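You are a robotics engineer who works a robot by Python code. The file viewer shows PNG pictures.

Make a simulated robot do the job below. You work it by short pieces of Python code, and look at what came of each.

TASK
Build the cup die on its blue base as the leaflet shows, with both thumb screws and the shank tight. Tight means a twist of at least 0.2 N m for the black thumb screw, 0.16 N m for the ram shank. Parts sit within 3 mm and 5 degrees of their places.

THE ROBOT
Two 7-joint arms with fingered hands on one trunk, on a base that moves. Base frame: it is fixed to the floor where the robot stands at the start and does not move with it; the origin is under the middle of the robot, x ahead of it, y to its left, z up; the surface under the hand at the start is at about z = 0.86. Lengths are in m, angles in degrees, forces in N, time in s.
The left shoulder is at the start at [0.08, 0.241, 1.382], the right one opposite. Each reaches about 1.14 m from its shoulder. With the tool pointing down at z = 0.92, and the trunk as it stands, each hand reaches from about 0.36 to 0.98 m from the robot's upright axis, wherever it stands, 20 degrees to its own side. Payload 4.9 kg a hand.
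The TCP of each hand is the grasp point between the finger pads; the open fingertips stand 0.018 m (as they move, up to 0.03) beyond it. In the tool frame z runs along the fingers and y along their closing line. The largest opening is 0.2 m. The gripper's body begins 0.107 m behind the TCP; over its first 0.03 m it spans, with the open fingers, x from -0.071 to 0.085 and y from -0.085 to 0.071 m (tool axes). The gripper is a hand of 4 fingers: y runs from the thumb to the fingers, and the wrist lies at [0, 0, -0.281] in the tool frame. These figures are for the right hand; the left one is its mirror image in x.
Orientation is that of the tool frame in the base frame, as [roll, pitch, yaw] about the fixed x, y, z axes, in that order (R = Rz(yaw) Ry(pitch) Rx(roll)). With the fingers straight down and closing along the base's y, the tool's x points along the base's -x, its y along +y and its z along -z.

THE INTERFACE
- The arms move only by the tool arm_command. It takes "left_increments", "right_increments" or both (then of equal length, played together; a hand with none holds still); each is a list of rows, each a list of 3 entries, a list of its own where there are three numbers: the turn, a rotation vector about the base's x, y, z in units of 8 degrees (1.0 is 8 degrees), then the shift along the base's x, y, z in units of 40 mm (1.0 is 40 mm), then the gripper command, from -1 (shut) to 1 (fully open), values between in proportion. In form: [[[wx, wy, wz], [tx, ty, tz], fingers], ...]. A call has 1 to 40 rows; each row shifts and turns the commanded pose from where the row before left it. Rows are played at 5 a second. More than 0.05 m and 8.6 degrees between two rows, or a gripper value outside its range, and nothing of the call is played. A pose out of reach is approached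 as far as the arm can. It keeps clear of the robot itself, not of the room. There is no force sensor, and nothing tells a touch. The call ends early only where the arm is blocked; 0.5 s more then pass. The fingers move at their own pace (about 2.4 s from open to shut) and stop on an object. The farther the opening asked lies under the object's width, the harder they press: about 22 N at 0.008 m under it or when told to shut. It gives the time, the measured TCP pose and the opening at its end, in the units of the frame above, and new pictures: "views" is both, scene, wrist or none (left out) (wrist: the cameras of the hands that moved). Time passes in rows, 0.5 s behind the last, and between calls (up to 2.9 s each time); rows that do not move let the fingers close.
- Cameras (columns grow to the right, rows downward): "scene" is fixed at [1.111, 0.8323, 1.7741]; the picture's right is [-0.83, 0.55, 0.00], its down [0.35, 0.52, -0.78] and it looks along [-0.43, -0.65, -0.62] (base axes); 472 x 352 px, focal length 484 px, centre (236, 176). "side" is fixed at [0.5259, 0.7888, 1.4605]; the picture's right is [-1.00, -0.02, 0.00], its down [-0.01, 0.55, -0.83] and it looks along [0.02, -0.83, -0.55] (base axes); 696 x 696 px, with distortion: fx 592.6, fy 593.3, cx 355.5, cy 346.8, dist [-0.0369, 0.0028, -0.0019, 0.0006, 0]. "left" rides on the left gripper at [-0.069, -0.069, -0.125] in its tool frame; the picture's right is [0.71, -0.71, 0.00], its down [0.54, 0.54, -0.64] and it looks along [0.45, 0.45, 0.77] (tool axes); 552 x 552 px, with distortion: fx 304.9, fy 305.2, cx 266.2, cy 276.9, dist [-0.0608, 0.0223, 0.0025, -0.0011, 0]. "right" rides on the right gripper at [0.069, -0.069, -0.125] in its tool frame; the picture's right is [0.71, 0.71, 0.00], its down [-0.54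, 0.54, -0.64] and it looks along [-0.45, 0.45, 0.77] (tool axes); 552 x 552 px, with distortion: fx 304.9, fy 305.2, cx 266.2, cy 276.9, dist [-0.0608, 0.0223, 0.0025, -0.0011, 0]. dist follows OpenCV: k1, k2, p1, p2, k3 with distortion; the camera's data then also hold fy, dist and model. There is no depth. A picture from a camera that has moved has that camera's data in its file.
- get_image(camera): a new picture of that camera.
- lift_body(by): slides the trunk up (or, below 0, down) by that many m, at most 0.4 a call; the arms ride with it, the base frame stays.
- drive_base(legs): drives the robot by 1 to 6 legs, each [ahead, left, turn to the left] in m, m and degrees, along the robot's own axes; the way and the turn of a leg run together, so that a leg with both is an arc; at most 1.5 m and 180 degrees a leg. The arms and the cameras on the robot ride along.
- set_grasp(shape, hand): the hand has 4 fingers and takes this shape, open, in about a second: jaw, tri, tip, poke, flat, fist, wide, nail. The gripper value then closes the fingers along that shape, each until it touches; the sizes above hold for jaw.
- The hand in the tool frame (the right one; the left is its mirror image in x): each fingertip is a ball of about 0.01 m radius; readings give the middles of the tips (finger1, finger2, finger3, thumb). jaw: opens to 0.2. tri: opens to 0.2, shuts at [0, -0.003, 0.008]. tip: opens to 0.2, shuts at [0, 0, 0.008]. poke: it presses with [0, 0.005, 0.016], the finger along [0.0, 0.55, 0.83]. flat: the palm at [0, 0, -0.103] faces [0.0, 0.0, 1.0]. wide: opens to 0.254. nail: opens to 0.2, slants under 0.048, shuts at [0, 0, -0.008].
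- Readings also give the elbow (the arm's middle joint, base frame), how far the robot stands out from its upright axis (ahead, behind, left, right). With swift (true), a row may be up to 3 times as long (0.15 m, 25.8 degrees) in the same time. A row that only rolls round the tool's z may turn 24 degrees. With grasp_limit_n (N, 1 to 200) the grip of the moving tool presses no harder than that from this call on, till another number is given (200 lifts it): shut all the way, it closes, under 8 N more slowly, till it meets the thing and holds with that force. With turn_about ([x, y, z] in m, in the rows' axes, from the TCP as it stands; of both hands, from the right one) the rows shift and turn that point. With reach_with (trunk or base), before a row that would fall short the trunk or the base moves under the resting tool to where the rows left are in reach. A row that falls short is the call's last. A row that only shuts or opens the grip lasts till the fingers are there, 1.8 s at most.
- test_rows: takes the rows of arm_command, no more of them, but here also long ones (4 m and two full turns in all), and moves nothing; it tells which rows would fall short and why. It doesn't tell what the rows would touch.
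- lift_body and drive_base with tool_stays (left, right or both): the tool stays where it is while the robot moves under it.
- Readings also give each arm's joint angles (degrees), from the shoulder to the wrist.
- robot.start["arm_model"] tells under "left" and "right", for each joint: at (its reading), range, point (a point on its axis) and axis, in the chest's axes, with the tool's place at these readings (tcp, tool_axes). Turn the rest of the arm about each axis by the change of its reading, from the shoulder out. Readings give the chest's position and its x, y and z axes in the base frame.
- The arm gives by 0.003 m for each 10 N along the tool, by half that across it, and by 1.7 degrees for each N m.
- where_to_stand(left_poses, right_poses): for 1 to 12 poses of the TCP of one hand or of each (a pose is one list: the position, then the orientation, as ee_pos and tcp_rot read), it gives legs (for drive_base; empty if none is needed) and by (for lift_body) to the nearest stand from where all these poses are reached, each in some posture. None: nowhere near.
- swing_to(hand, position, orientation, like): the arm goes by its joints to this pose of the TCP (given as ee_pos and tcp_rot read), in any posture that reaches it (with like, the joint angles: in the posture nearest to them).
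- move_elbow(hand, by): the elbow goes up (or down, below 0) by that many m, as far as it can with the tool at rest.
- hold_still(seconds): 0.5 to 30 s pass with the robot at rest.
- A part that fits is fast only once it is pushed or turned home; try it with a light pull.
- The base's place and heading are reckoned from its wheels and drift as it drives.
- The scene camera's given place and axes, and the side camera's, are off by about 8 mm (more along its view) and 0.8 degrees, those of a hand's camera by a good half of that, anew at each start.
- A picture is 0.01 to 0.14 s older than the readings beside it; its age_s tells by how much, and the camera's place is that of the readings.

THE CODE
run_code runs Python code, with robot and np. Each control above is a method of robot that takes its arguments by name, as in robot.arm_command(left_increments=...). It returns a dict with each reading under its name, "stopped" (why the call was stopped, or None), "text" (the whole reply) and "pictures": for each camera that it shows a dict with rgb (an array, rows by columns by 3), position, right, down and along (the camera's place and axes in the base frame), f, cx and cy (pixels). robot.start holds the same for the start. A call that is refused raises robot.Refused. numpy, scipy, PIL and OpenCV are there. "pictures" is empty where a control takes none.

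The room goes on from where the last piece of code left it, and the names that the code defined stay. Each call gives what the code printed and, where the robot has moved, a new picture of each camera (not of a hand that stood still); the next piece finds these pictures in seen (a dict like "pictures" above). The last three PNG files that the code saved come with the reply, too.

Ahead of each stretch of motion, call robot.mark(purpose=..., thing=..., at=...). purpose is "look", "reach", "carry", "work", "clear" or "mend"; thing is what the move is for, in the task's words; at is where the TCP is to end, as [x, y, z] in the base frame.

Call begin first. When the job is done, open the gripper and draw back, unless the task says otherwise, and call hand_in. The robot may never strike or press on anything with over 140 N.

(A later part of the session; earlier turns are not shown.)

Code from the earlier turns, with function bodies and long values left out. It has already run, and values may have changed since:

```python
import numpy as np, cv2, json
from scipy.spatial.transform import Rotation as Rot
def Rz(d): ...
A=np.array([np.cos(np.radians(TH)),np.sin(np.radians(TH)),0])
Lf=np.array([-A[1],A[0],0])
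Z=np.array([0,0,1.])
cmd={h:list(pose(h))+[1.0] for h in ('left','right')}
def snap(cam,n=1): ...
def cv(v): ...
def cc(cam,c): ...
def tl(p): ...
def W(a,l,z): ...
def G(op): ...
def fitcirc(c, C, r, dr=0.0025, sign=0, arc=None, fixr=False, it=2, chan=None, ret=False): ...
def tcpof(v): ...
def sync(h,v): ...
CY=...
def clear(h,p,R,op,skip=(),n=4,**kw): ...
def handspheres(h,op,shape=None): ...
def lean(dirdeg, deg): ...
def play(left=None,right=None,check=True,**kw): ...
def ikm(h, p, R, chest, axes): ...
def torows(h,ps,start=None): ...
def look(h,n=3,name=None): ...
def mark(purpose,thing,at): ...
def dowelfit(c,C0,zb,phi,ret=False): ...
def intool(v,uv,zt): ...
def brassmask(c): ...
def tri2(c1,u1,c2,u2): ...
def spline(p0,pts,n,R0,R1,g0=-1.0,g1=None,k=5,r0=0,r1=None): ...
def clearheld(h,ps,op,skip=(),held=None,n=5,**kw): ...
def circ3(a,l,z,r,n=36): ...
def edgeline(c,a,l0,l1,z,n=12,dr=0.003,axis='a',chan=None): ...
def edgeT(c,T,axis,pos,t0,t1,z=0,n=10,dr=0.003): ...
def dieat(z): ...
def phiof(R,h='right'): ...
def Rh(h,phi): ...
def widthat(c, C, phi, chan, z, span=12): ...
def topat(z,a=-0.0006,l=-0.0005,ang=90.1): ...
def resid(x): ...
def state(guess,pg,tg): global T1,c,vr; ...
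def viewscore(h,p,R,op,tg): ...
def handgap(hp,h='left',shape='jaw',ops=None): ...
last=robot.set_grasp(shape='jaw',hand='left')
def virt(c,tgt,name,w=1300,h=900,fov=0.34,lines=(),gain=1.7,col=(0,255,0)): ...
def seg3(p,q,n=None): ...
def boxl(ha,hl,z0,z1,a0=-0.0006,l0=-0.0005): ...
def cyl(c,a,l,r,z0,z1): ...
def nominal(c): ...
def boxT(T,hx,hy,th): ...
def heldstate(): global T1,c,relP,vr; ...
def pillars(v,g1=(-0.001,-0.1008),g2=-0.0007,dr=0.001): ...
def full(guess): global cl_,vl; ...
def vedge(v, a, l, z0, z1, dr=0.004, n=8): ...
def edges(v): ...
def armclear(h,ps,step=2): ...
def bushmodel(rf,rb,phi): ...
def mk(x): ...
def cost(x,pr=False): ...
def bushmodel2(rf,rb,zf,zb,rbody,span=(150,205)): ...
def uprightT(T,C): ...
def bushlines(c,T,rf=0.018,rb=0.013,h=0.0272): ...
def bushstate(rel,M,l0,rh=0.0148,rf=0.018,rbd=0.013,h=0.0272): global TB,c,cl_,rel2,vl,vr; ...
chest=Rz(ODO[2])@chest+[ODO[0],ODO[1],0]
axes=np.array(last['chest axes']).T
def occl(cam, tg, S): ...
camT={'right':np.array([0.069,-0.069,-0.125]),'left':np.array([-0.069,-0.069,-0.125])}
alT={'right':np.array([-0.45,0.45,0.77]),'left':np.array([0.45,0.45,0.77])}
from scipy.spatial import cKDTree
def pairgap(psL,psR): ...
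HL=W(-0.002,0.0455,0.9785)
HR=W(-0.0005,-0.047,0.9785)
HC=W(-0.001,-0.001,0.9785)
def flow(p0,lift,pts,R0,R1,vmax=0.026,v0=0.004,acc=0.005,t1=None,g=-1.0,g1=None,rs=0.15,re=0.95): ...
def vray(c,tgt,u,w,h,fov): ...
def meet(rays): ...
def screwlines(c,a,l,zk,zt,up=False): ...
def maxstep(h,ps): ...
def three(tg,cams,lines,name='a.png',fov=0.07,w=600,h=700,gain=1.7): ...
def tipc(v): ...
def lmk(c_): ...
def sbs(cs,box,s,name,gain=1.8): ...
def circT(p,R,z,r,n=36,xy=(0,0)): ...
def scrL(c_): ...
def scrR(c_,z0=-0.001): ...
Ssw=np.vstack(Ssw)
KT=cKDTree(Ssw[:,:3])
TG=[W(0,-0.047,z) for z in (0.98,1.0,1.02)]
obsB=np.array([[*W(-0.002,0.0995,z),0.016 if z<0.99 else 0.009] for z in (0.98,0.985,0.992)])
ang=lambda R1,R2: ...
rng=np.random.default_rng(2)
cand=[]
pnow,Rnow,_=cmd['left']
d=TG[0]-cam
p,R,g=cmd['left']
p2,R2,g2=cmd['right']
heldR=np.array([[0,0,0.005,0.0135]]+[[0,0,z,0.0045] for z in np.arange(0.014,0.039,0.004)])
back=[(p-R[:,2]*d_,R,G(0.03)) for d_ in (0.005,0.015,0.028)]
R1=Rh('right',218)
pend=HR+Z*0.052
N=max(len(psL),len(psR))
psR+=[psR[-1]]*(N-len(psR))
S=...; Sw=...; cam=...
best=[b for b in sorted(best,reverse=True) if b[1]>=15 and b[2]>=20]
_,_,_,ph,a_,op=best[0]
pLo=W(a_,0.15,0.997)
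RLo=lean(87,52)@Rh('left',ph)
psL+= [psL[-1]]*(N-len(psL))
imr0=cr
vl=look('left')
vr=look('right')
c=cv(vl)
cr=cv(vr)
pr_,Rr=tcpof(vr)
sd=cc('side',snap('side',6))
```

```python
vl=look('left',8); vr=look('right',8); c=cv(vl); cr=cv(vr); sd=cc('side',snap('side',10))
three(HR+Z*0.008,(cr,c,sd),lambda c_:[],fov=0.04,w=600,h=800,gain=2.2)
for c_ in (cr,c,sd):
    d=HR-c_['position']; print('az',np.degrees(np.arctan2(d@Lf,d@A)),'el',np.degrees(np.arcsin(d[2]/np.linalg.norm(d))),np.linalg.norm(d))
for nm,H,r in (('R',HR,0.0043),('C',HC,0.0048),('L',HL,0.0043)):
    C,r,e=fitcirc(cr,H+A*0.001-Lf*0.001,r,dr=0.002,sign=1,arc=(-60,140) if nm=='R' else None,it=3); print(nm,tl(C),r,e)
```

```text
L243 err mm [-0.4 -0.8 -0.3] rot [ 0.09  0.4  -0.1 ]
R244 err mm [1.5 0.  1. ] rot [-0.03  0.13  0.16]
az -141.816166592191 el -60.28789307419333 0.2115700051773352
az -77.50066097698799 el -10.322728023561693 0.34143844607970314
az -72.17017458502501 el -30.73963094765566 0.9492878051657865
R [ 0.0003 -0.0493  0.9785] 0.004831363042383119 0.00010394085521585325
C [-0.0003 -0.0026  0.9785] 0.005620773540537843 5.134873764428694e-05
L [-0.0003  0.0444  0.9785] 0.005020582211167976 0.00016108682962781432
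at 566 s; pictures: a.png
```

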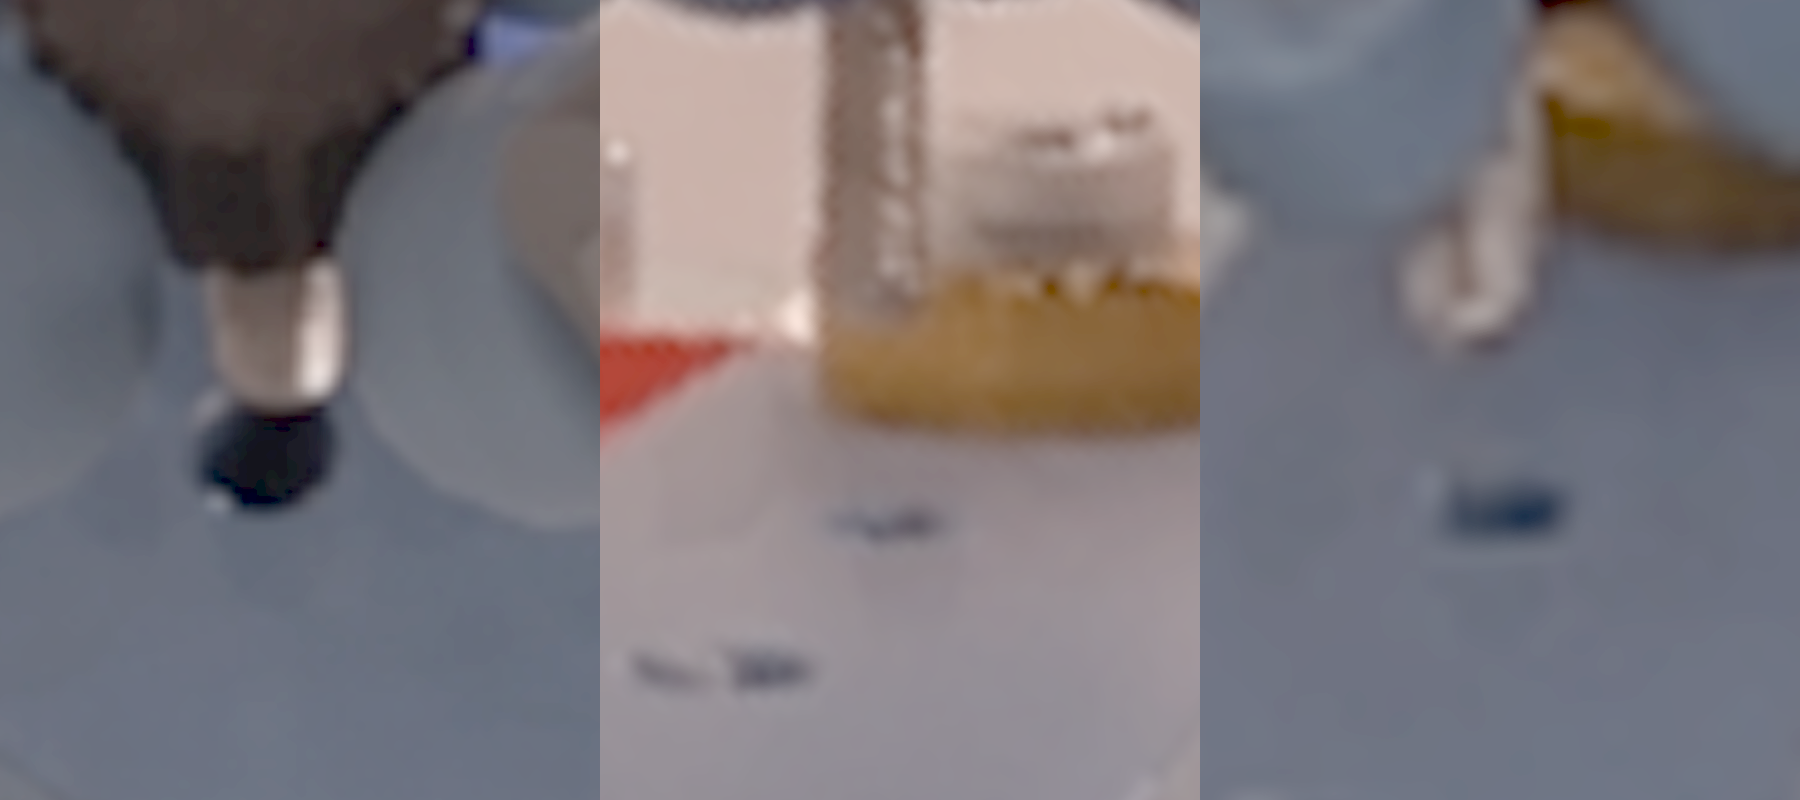

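```python
p2,R2,g2=cmd['right']
dl_=A*-0.0008+Lf*-0.002
ps=[(p2+dl_*w1-Z*dz,R2,g2) for w1,dz in ((0.6,0.003),(1,0.007),(1,0.011),(1,0.0135))]
play(right=ps,quiet=True)
vl=look('left',6); vr=look('right',6); c=cv(vl); cr=cv(vr); sd=cc('side',snap('side',6)); pr_,Rr=tcpof(vr); print(tl(pr_),last['right_fingertips'])
three(HR+Z*0.012,(cr,c,sd),lambda c_:[],fov=0.05,w=600,h=800,gain=2.2)
```

```text
L245 err mm [-0.3 -0.7 -0.4] rot [ 0.09  0.4  -0.1 ]
R246 err mm [1.2 1.1 0.2] rot [-0.06  0.17  0.15]
[-0.0001 -0.0479  1.0172] [[0.0204, 0.0018, 0.0078], [0.0005, 0.0203, 0.008], [-0.0197, 0.0022, 0.0083], [0.0003, -0.0186, 0.007]]
at 567 s; pictures: scene, right, side, a.png
```

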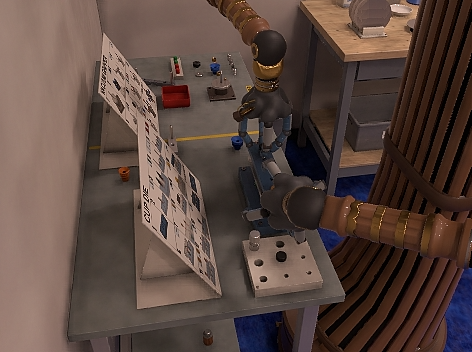

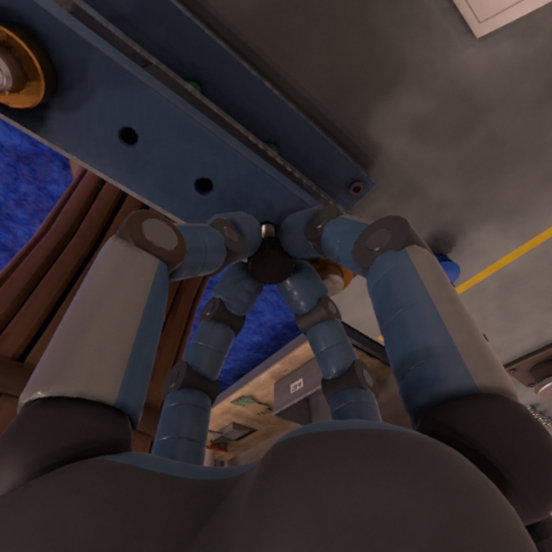

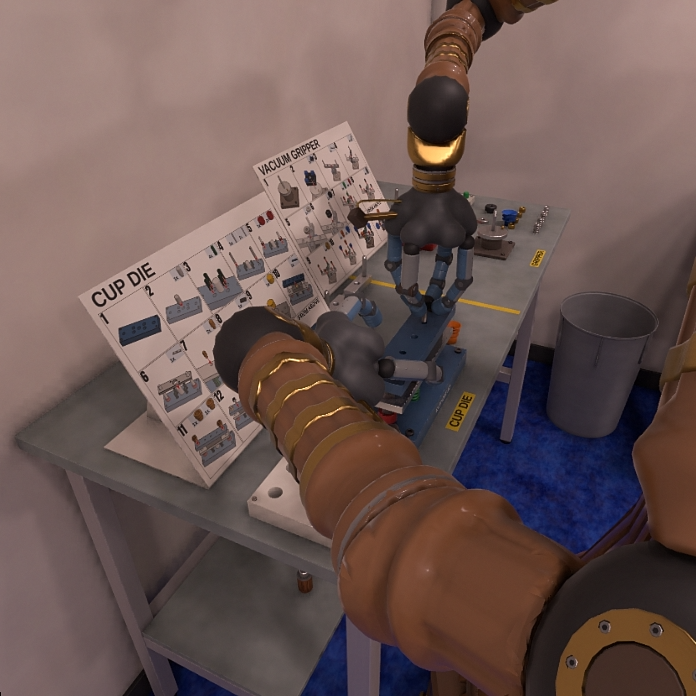

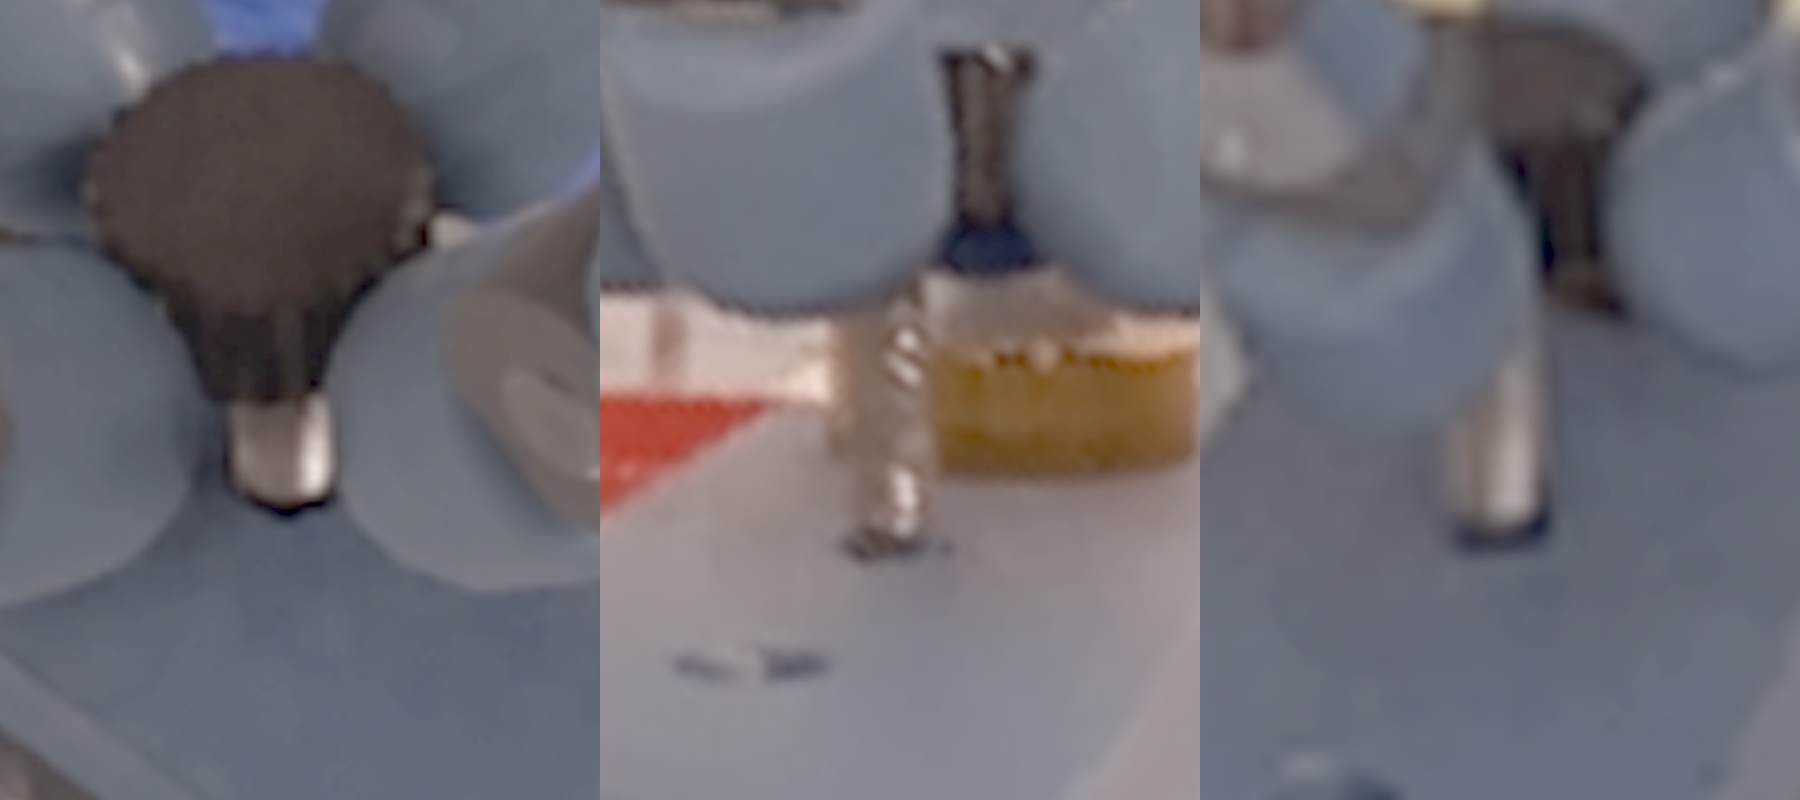

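```python
print(CY['pR'],CY['B1s'])
for op in (0.021,0.028,0.034):
    print(op,[(z,clear('right',W(0,-0.0475,z),Rh('right',225),op,n=2)) for z in (0.998,1.0,1.002,1.004,1.006,1.008)])
_=virt(c,HR+Z*0.02,'a.png',w=1200,h=900,fov=0.13,gain=2.0)
```

```text
(0.0, -0.1005, 0.01, 0.8613, 0.998) (0.0, -0.1005, 0.018, 0.9785, 0.989)
0.021 [(0.998, [(0.7, 'topp'), (1.8, 'B1s')]), (1.0, [(2.7, 'topp'), (3.1, 'B1s')]), (1.002, [(4.2, 'B1s'), (4.7, 'topp')]), (1.004, [(5.4, 'B1s'), (6.5, 'pR')]), (1.006, [(6.6, 'B1s'), (7.7, 'pR')]), (1.008, [(7.7, 'B1s'), (8.9, 'pR')])]
0.028 [(0.998, [(-0.9, 'B1s'), (0.3, 'pR')]), (1.0, [(0.2, 'B1s'), (1.3, 'pR')]), (1.002, [(1.4, 'B1s'), (2.6, 'pR')]), (1.004, [(2.5, 'B1s'), (3.7, 'pR')]), (1.006, [(3.7, 'B1s'), (4.9, 'pR')]), (1.008, [(5.1, 'B1s'), (6.1, 'pR')])]
0.034 [(0.998, [(-3.4, 'B1s'), (-2.3, 'pR')]), (1.0, [(-2.1, 'B1s'), (-1.0, 'pR')]), (1.002, [(-1.1, 'B1s'), (0.1, 'pR')]), (1.004, [(0.1, 'B1s'), (1.3, 'pR')]), (1.006, [(1.5, 'B1s'), (2.5, 'pR')]), (1.008, [(3.1, 'B1s'), (3.6, 'pR')])]
at 567 s; pictures: a.png
```

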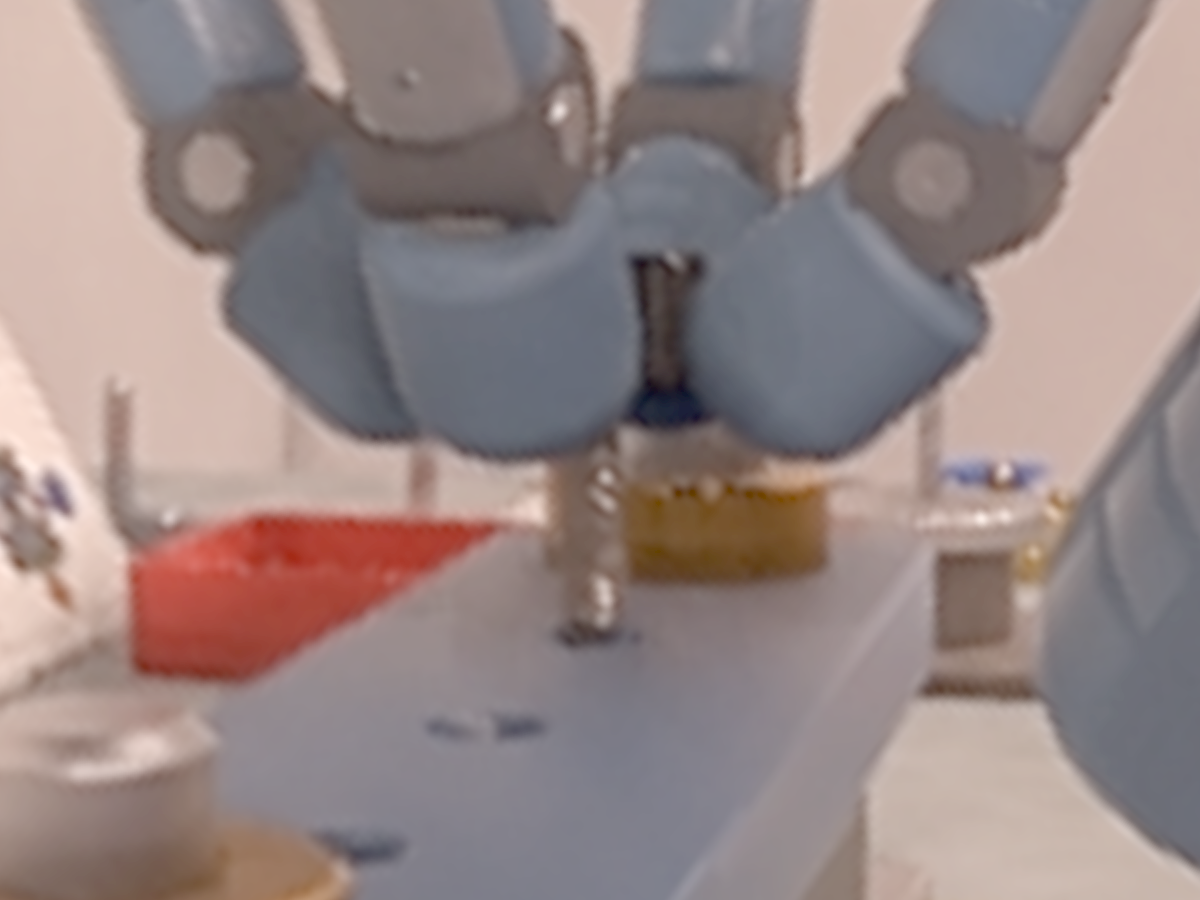

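```python
p2,R2,g2=cmd['right']
u128=A*np.cos(np.radians(128))+Lf*np.sin(np.radians(128))
dl_=u128*0.0012
ps=[(p2+dl_*w1-Z*dz,R2,g2) for w1,dz in ((0.3,0.002),(0.7,0.005),(1,0.009),(1,0.012),(1,0.0138))]
im0=cr
play(right=ps,quiet=True)
vl=look('left',6); vr=look('right',6); c=cv(vl); cr=cv(vr); sd=cc('side',snap('side',6)); pr_,Rr=tcpof(vr); print(tl(pr_),last['right_fingertips'])
three(HR+Z*0.012,(cr,c,sd),lambda c_:[],fov=0.06,w=600,h=700,gain=2.2)
sbs((im0,cr),(230,190,305,295),8,'b.png',gain=2.5)
```

```text
L247 err mm [-0.3 -0.7 -0.4] rot [ 0.09  0.4  -0.1 ]
R248 err mm [ 1.6 -1.2  0.7] rot [-0.11  0.1   0.19]
[-0.0005 -0.0492  1.0039] [[0.0204, 0.0018, 0.0078], [0.0005, 0.0203, 0.008], [-0.0197, 0.0022, 0.0083], [0.0003, -0.0186, 0.007]]
at 568 s; pictures: scene, right, side, a.png, b.png
```

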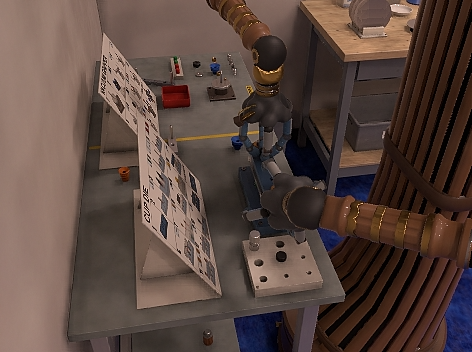

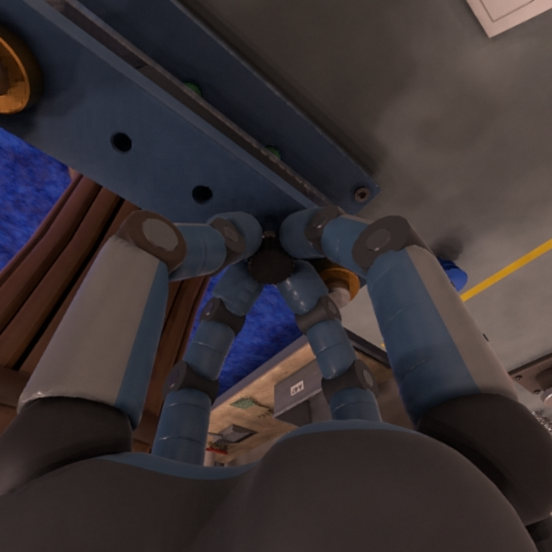

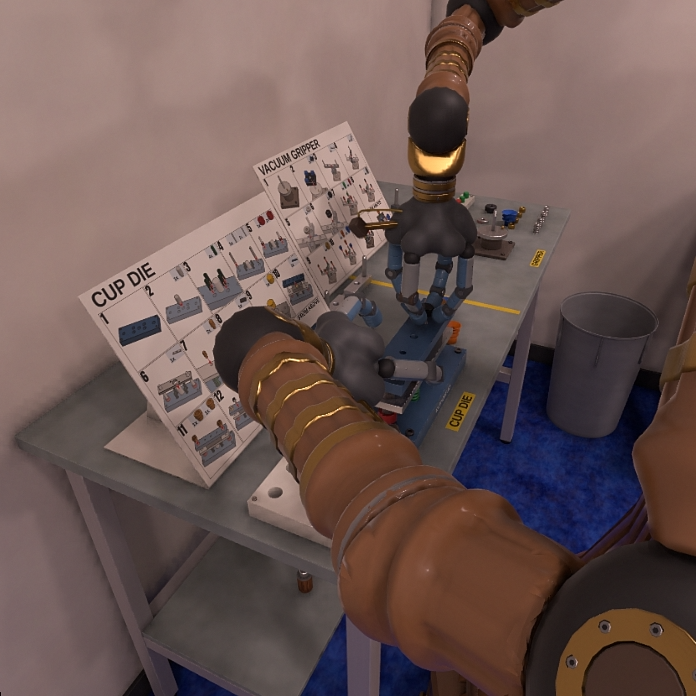

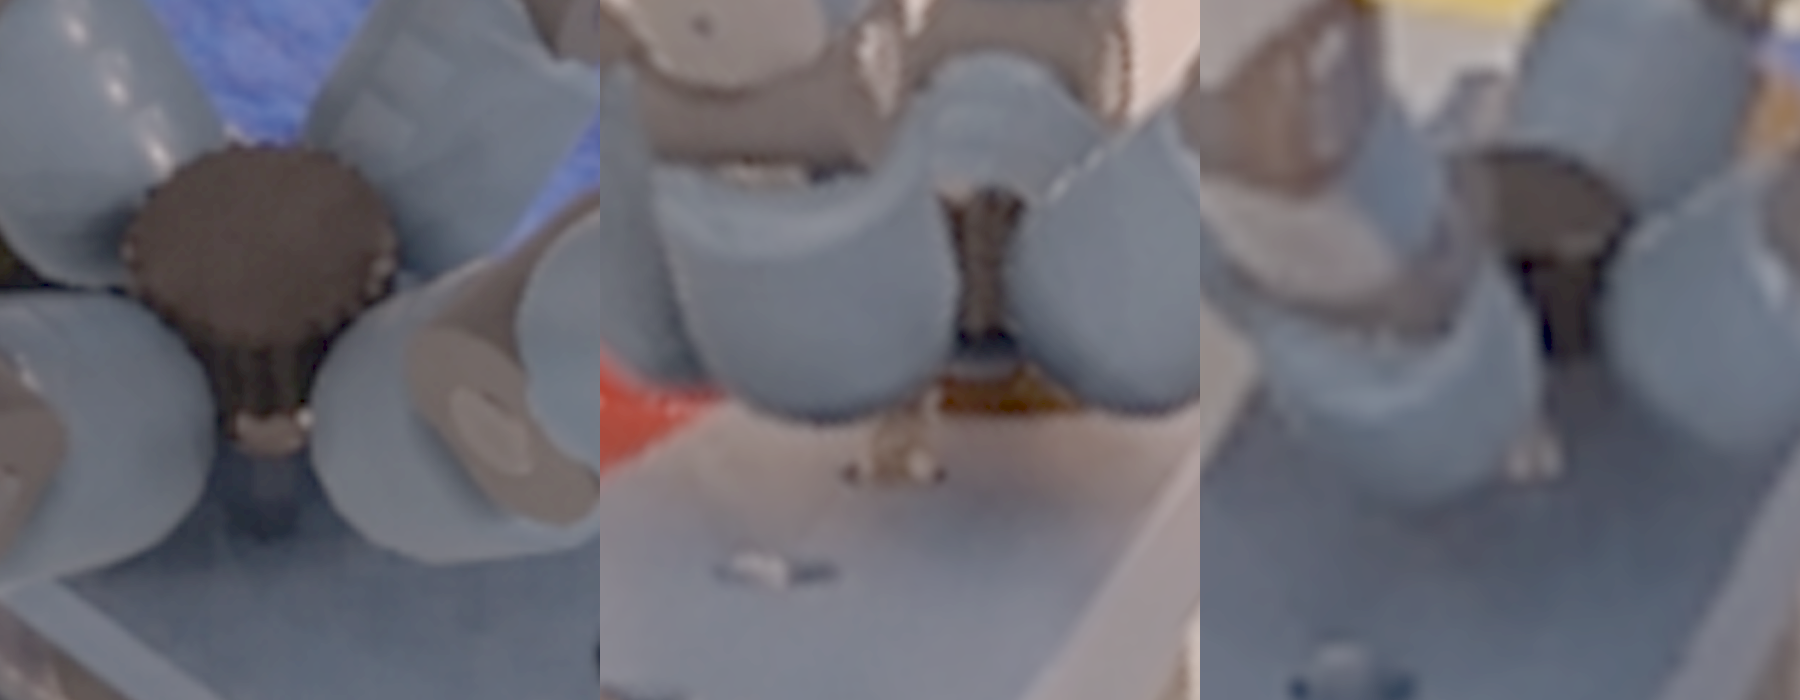

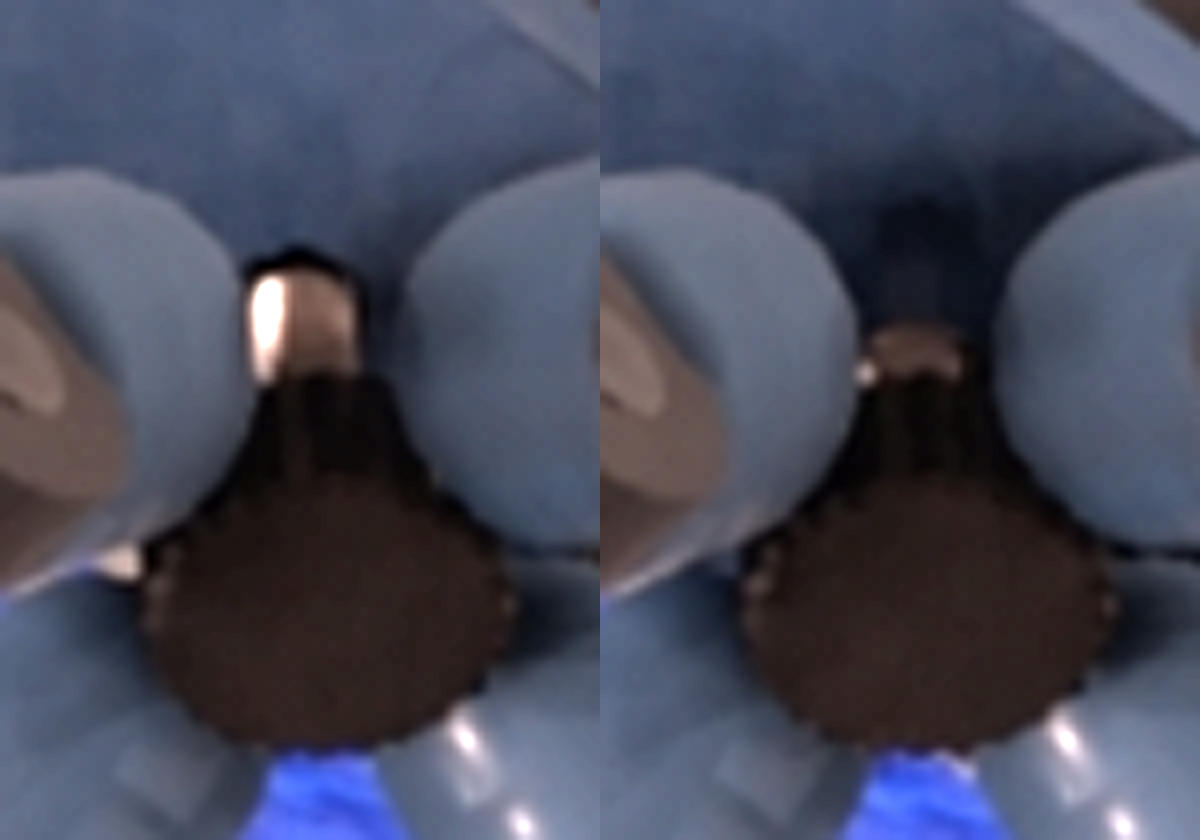

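```python
p2,R2,g2=cmd['right']
p3=p2+Z*0.001
play(right=[(p3,R2,G(0.029))]*2,quiet=True)
vl=look('left',6); vr=look('right',6); c=cv(vl); cr=cv(vr); sd=cc('side',snap('side',6)); pr_,Rr=tcpof(vr); print(tl(pr_),last['right_fingertips'])
def knobl(c_,H,h): a,l,z=tl(H); return [circ3(a,l,z+h+0.012,0.0125),circ3(a,l,z+h,0.0125)]
three(HR+Z*0.012,(cr,c,sd),lambda c_:knobl(c_,W(0,-0.0485,0.9785),0.008),fov=0.06,w=600,h=700,gain=2.2)
```

```text
L249 err mm [-0.3 -0.7 -0.4] rot [ 0.09  0.4  -0.1 ]
R250 err mm [ 1.2 -0.1  1.3] rot [-0.01  0.12  0.13]
[-0.0009 -0.0482  1.0055] [[0.0242, 0.0014, 0.0086], [0.0002, 0.0243, 0.0077], [-0.0235, 0.0019, 0.0084], [-0.0002, -0.0228, 0.0084]]
at 569 s; pictures: scene, right, side, a.png
```

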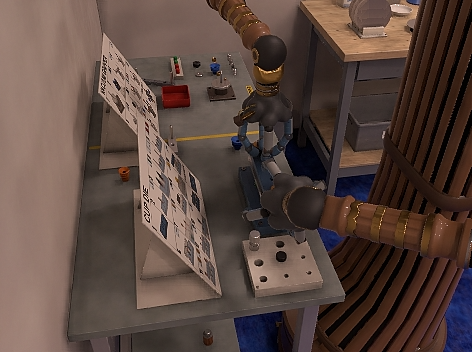

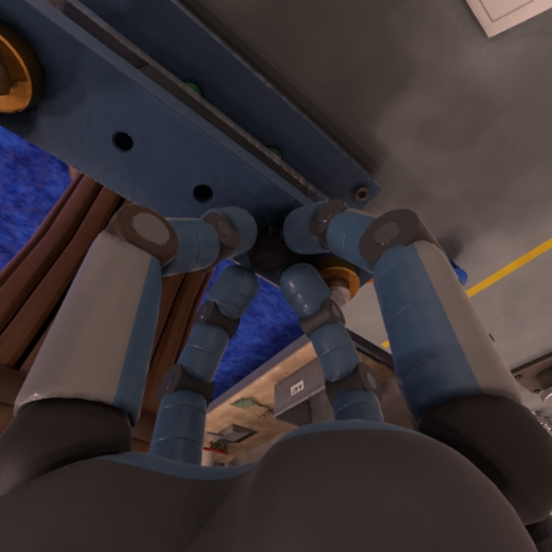

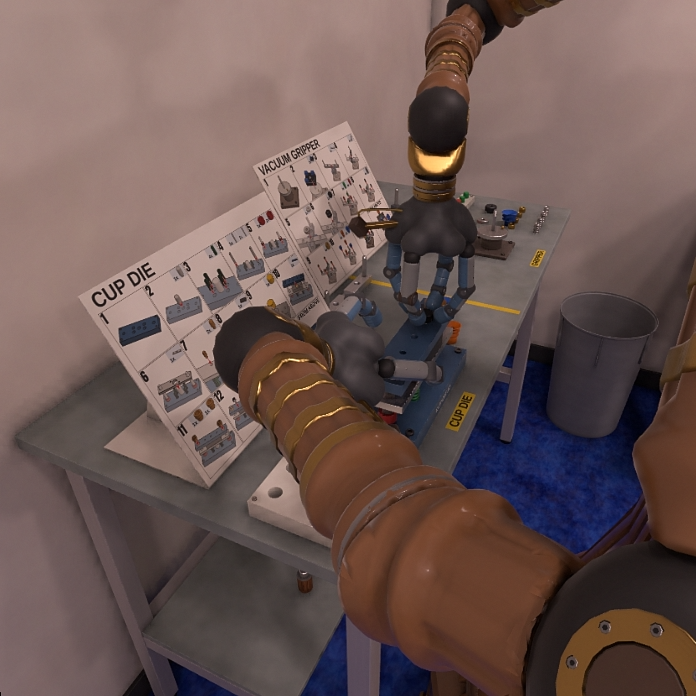

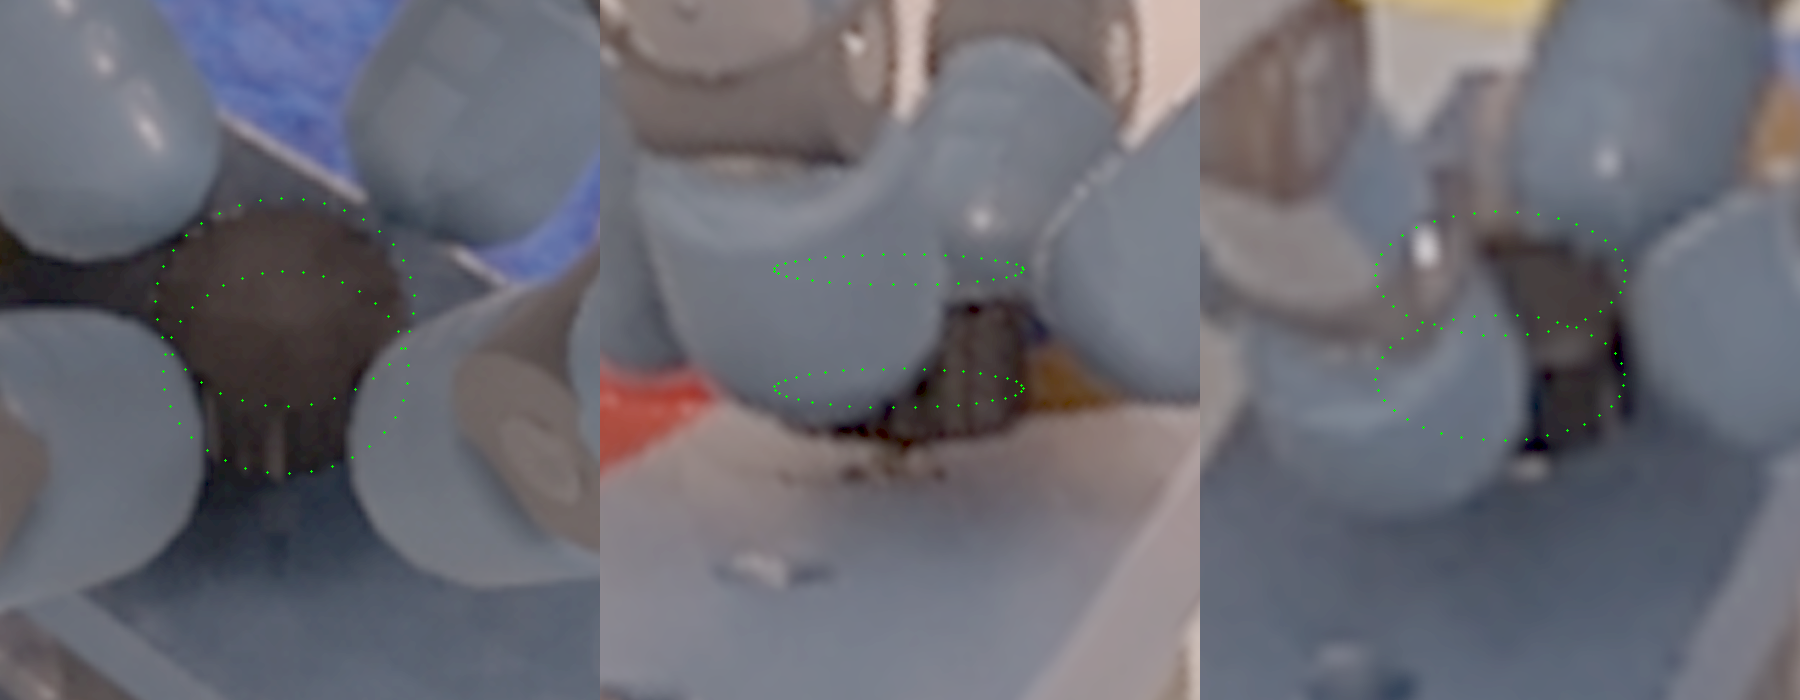

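```python
def rollrows(st,deg,dz=0.0,g=None,wmax=23.5,ease=True):
    p,R,g0=st; g=g0 if g is None else g
    for n in range(1,60):
        w=np.minimum(np.minimum(8+8*np.arange(n),8+8*np.arange(n)[::-1]),wmax) if ease else np.full(n,wmax)
        if w.sum()>=abs(deg): break
    t=np.cumsum(w)/w.sum()
    return [(p+Z*dz*x,R@Rz(deg*x),g) for x in t]
p2,R2,g2=cmd['right']
# make the commanded tool axis truly upright as measured
Rm_=Rr; tilt=Rot.align_vectors([-Z],[Rm_[:,2]])[0].as_matrix(); print(np.degrees(Rot.from_matrix(tilt).as_rotvec()))
p3=p2+A*0.0004+Lf*-0.0010+Z*-0.0038; R3=tilt@R2
mark('work','black thumb screw',W(0,-0.048,1.0))
play(right=[(p3,R3,g2),(p3,R3,g2),(p3,R3,-1.0),(p3,R3,-1.0)],quiet=True,grasp_limit_n=11)
vl=look('left',6); vr=look('right',6); c=cv(vl); cr=cv(vr); pr_,Rr=tcpof(vr); print(tl(pr_),last['right_fingertips'],last['right_opening'])
three(HR+Z*0.012,(cr,c),lambda c_:knobl(c_,W(0,-0.0485,0.9785),0.0046),fov=0.06,w=600,h=700,gain=2.2)
ps=rollrows(cmd['right'],320,dz=-0.0015)
print(len(ps),robot.test_rows(right_increments=torows('right',ps))['text'],last['right_joint angles'])
```

```text
[ 0.0147 -0.1187  0.    ]
L251 err mm [-0.3 -0.6 -0.4] rot [ 0.08  0.4  -0.1 ]
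R252 err mm [1.  0.9 1.1] rot [0.   0.19 0.14]
[-0.0007 -0.0482  1.0015] [[0.0192, 0.0, 0.0078], [-0.0001, 0.0199, 0.008], [-0.02, -0.0005, 0.0088], [-0.0001, -0.0194, 0.0079]] 0.02
16 every row is in reach
right fingertips at the last pose, as now bent (base frame): [[0.446, -0.013, 0.993], [0.43, -0.036, 0.992], [0.408, -0.019, 0.992], [0.424, 0.004, 0.992]] [37.6, 72.9, -121.9, 130.8, 55.6, -79.0, -158.6]
at 571 s; pictures: scene, right, side, a.png
```

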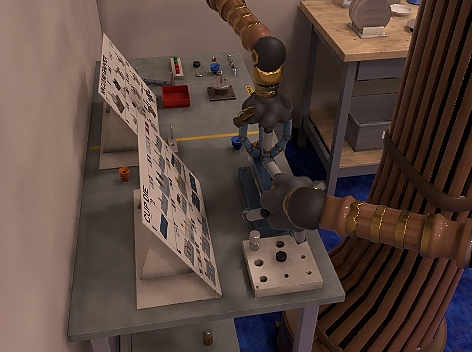

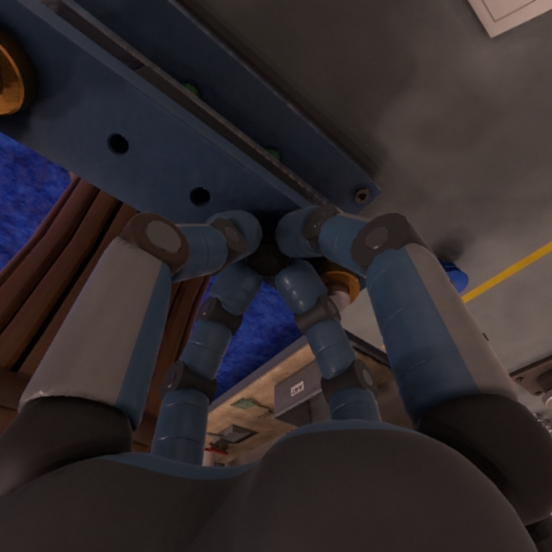

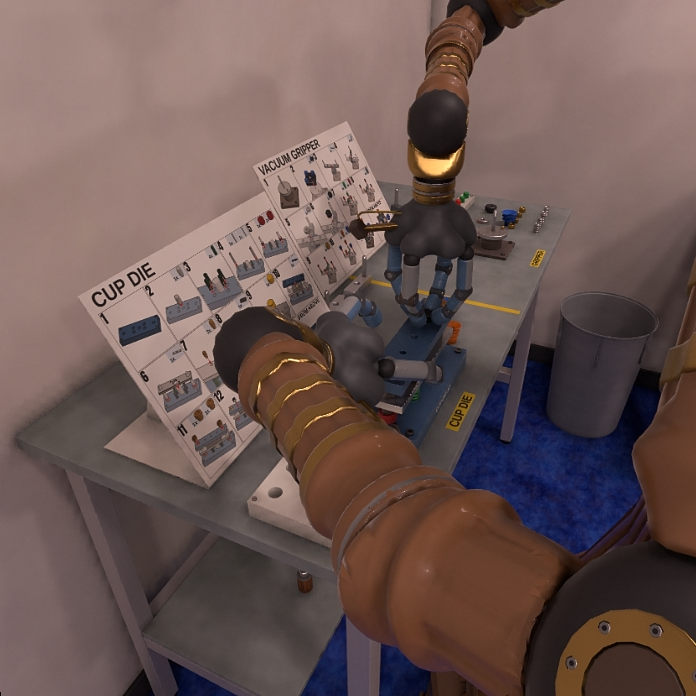

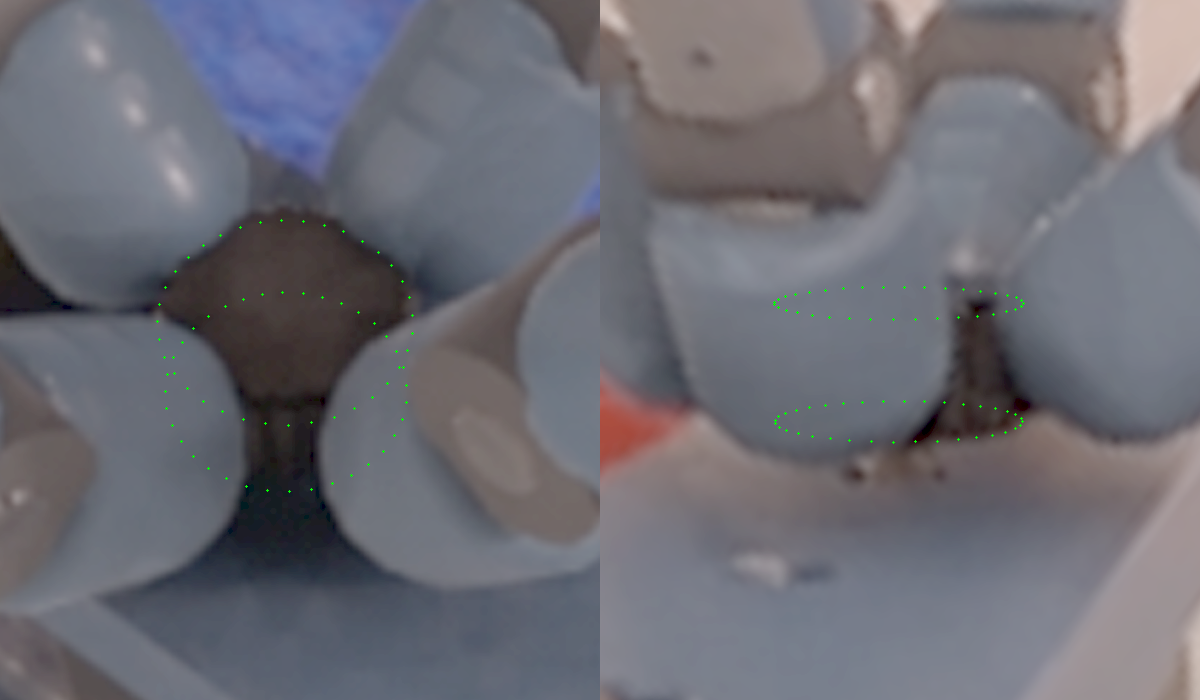

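```python
def scrstate(h,H,h0,name='a.png',n=6):
    global vl,vr,c,cr
    vl=look('left',n); vr=look('right',n); c=cv(vl); cr=cv(vr); v=vr if h=='right' else vl
    p_,R_=tcpof(v); print('tcp',tl(p_),'phi',round(phiof(R_,h),1),'q7',last[h+'_joint angles'][6],last[h+'_fingertips'],last[h+'_opening'])
    three(H+Z*0.01,(cr,c) if h=='right' else (c,cr),lambda c_:knobl(c_,H,h0),name=name,fov=0.06,w=700,h=700,gain=2.2)
HR=W(0,-0.0485,0.9785)
try:
    play(right=ps,quiet=True)
except robot.Refused as e:
    print('refused',e)
scrstate('right',HR,0.0046)
```

```text
L253 err mm [ 0.1 -1.3 -2. ] rot [ 0.1   0.37 -0.1 ]
R254 err mm [1.5 1.1 1.2] rot [-0.03  0.23  0.14]
tcp [-0.0001 -0.048   1.0001] phi -101.9 q7 123.7 [[0.0202, -0.0001, 0.0075], [-0.0001, 0.0199, 0.008], [-0.02, -0.0005, 0.0088], [0.0003, -0.0192, 0.0077]] 0.0201
at 575 s; pictures: scene, right, side, a.png
```

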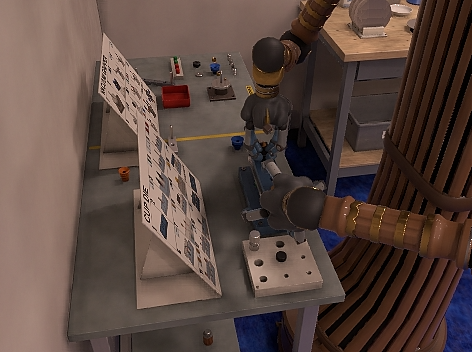

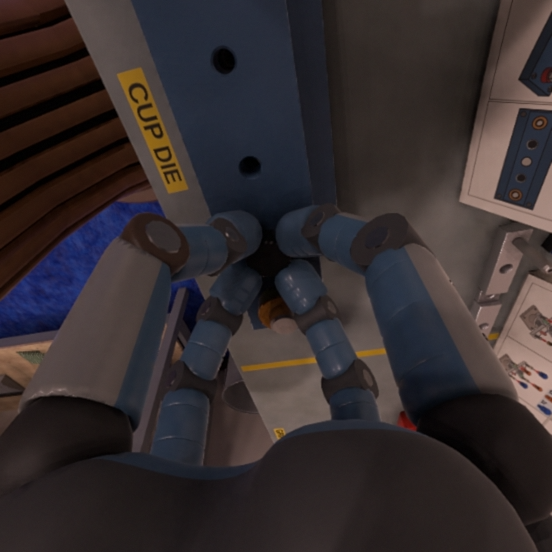

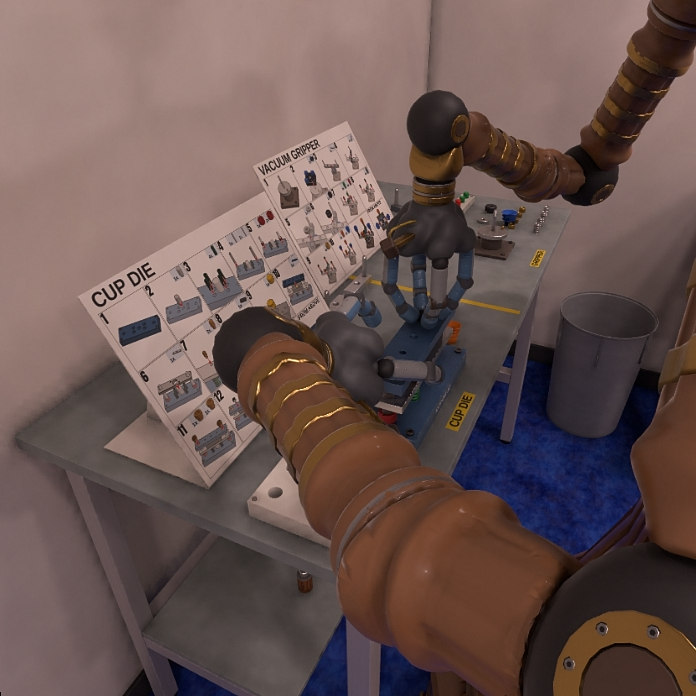

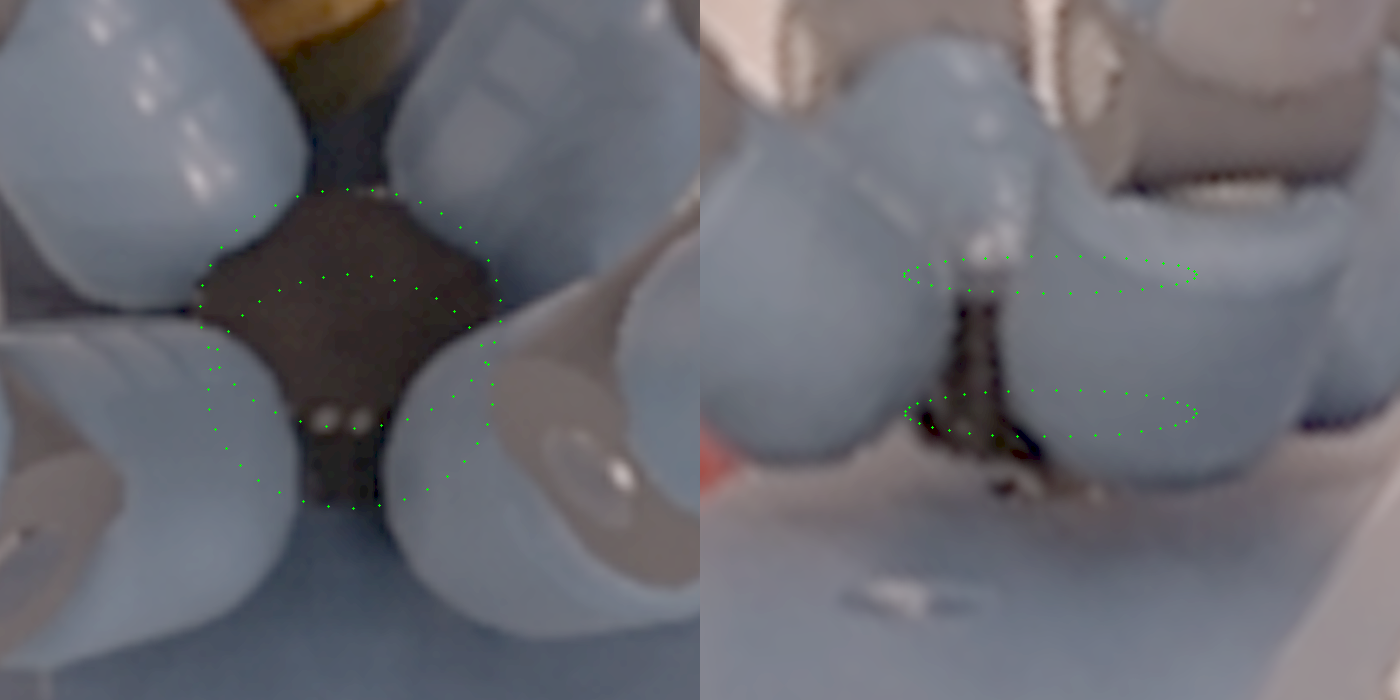

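```python
def regshift(c0,c1,box):
    g0=cv2.cvtColor(c0['rgb'],cv2.COLOR_RGB2GRAY).astype(np.float32); g1=cv2.cvtColor(c1['rgb'],cv2.COLOR_RGB2GRAY).astype(np.float32)
    m=np.zeros(g0.shape,np.uint8); m[box[1]:box[3],box[0]:box[2]]=255
    Wm=np.eye(2,3,dtype=np.float32); cc_,Wm=cv2.findTransformECC(g0,g1,Wm,cv2.MOTION_EUCLIDEAN,(3,100,1e-6),m,1); return Wm,cc_
def aligned(c0,c1,box):
    Wm,q=regshift(c0,c1,box); d=dict(c0); d['rgb']=cv2.warpAffine(c1['rgb'],Wm,(552,552),flags=cv2.INTER_CUBIC+cv2.WARP_INVERSE_MAP); return d,Wm
cref=cv('L249'); LB=(185,90,370,260)
cs=[cref]+[aligned(cref,cv(v),LB)[0] for v in ('L251','L253')]
print([np.round(regshift(cref,cv(v),LB)[0],3).tolist() for v in ('L251','L253')])
three(HR+Z*0.008,cs,lambda c_:knobl(c_,HR,0.0046),fov=0.04,w=600,h=600,gain=2.2)
```

```text
[[[1.0, 0.0010000000474974513, -0.34599998593330383], [-0.0010000000474974513, 1.0, 0.1889999955892563]], [[1.0, 0.004999999888241291, -1.7309999465942383], [-0.004999999888241291, 1.0, 0.8230000138282776]]]
at 575 s; pictures: a.png
```

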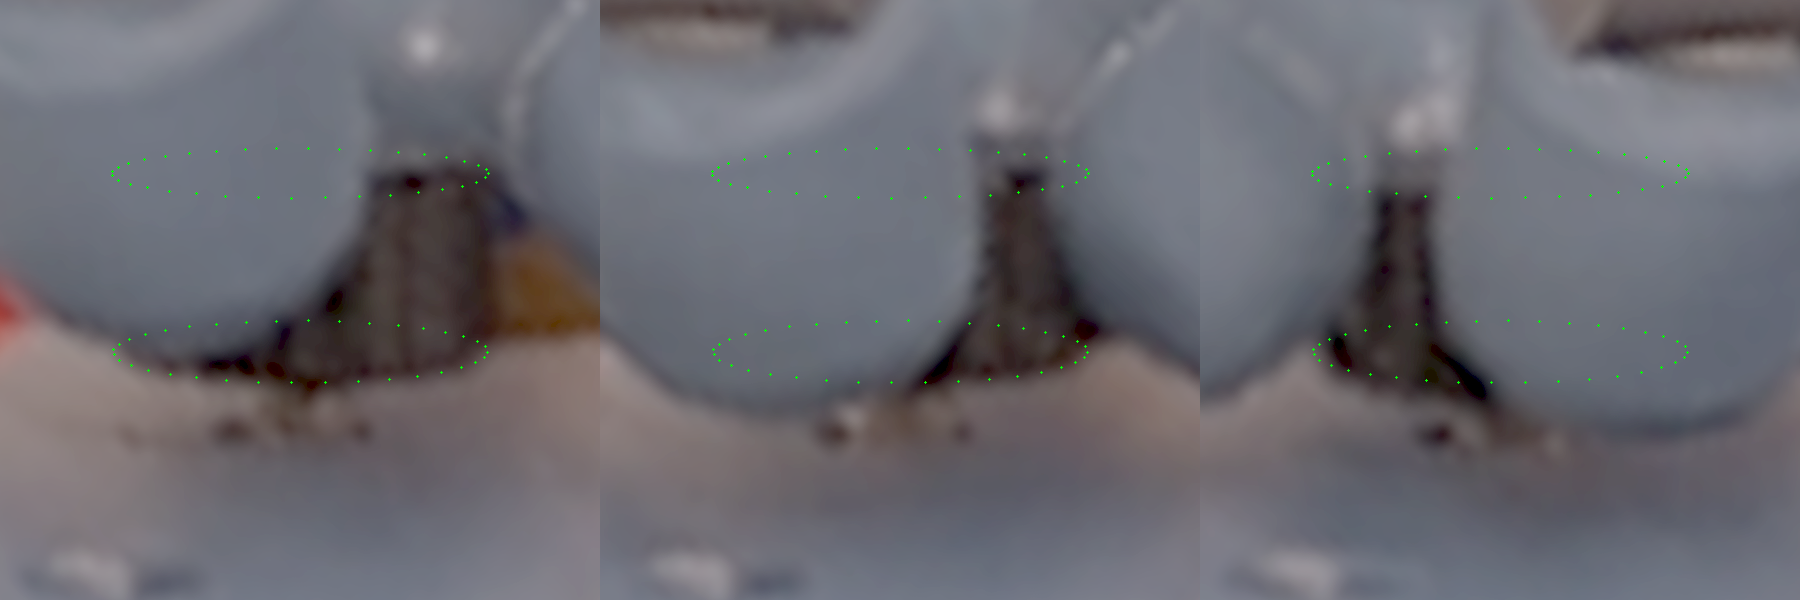

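```python
print([l for l in last['text'].split('\n') if 'allow' in l], last['right_joint angles'])
def cycle(h,back,fwd,dz0,dz1,op=0.029,rise=0.0055,dxy=np.zeros(3)):
    p,R,g=cmd[h]; go=G(op)
    ps=[(p,R,go),(p+Z*rise*0.7,R,go)]
    rr=rollrows((p+Z*rise,R,go),-back); n=len(rr)
    rr=[(q+dxy*(i+1)/n,R_,g_) for i,(q,R_,g_) in enumerate(rr)]
    q,R1,_=rr[-1]; p1=p+dxy+Z*dz0
    rr[-1]=(q*0.7+p1*0.3,R1,go)
    ps+=rr+[(p1,R1,go),(p1,R1,go),(p1,R1,-1.0),(p1,R1,-1.0)]
    return ps,rollrows((p1,R1,-1.0),fwd,dz=dz1)
a1,a2=cycle('right',340,345,0.0,-0.0008)
print(len(a1),len(a2),robot.test_rows(right_increments=torows('right',a1+a2))['text'])
```

```text
["right joints allow a turn about the tool's z of: [50.0, -360.0]"] [65.5, 29.0, -112.7, 130.7, 29.7, -115.4, 123.7]
23 17 every row is in reach
right fingertips at the last pose, as now bent (base frame): [[0.447, -0.015, 0.99], [0.429, -0.036, 0.99], [0.408, -0.018, 0.99], [0.426, 0.003, 0.99]]
at 575 s; pictures: scene, side
```

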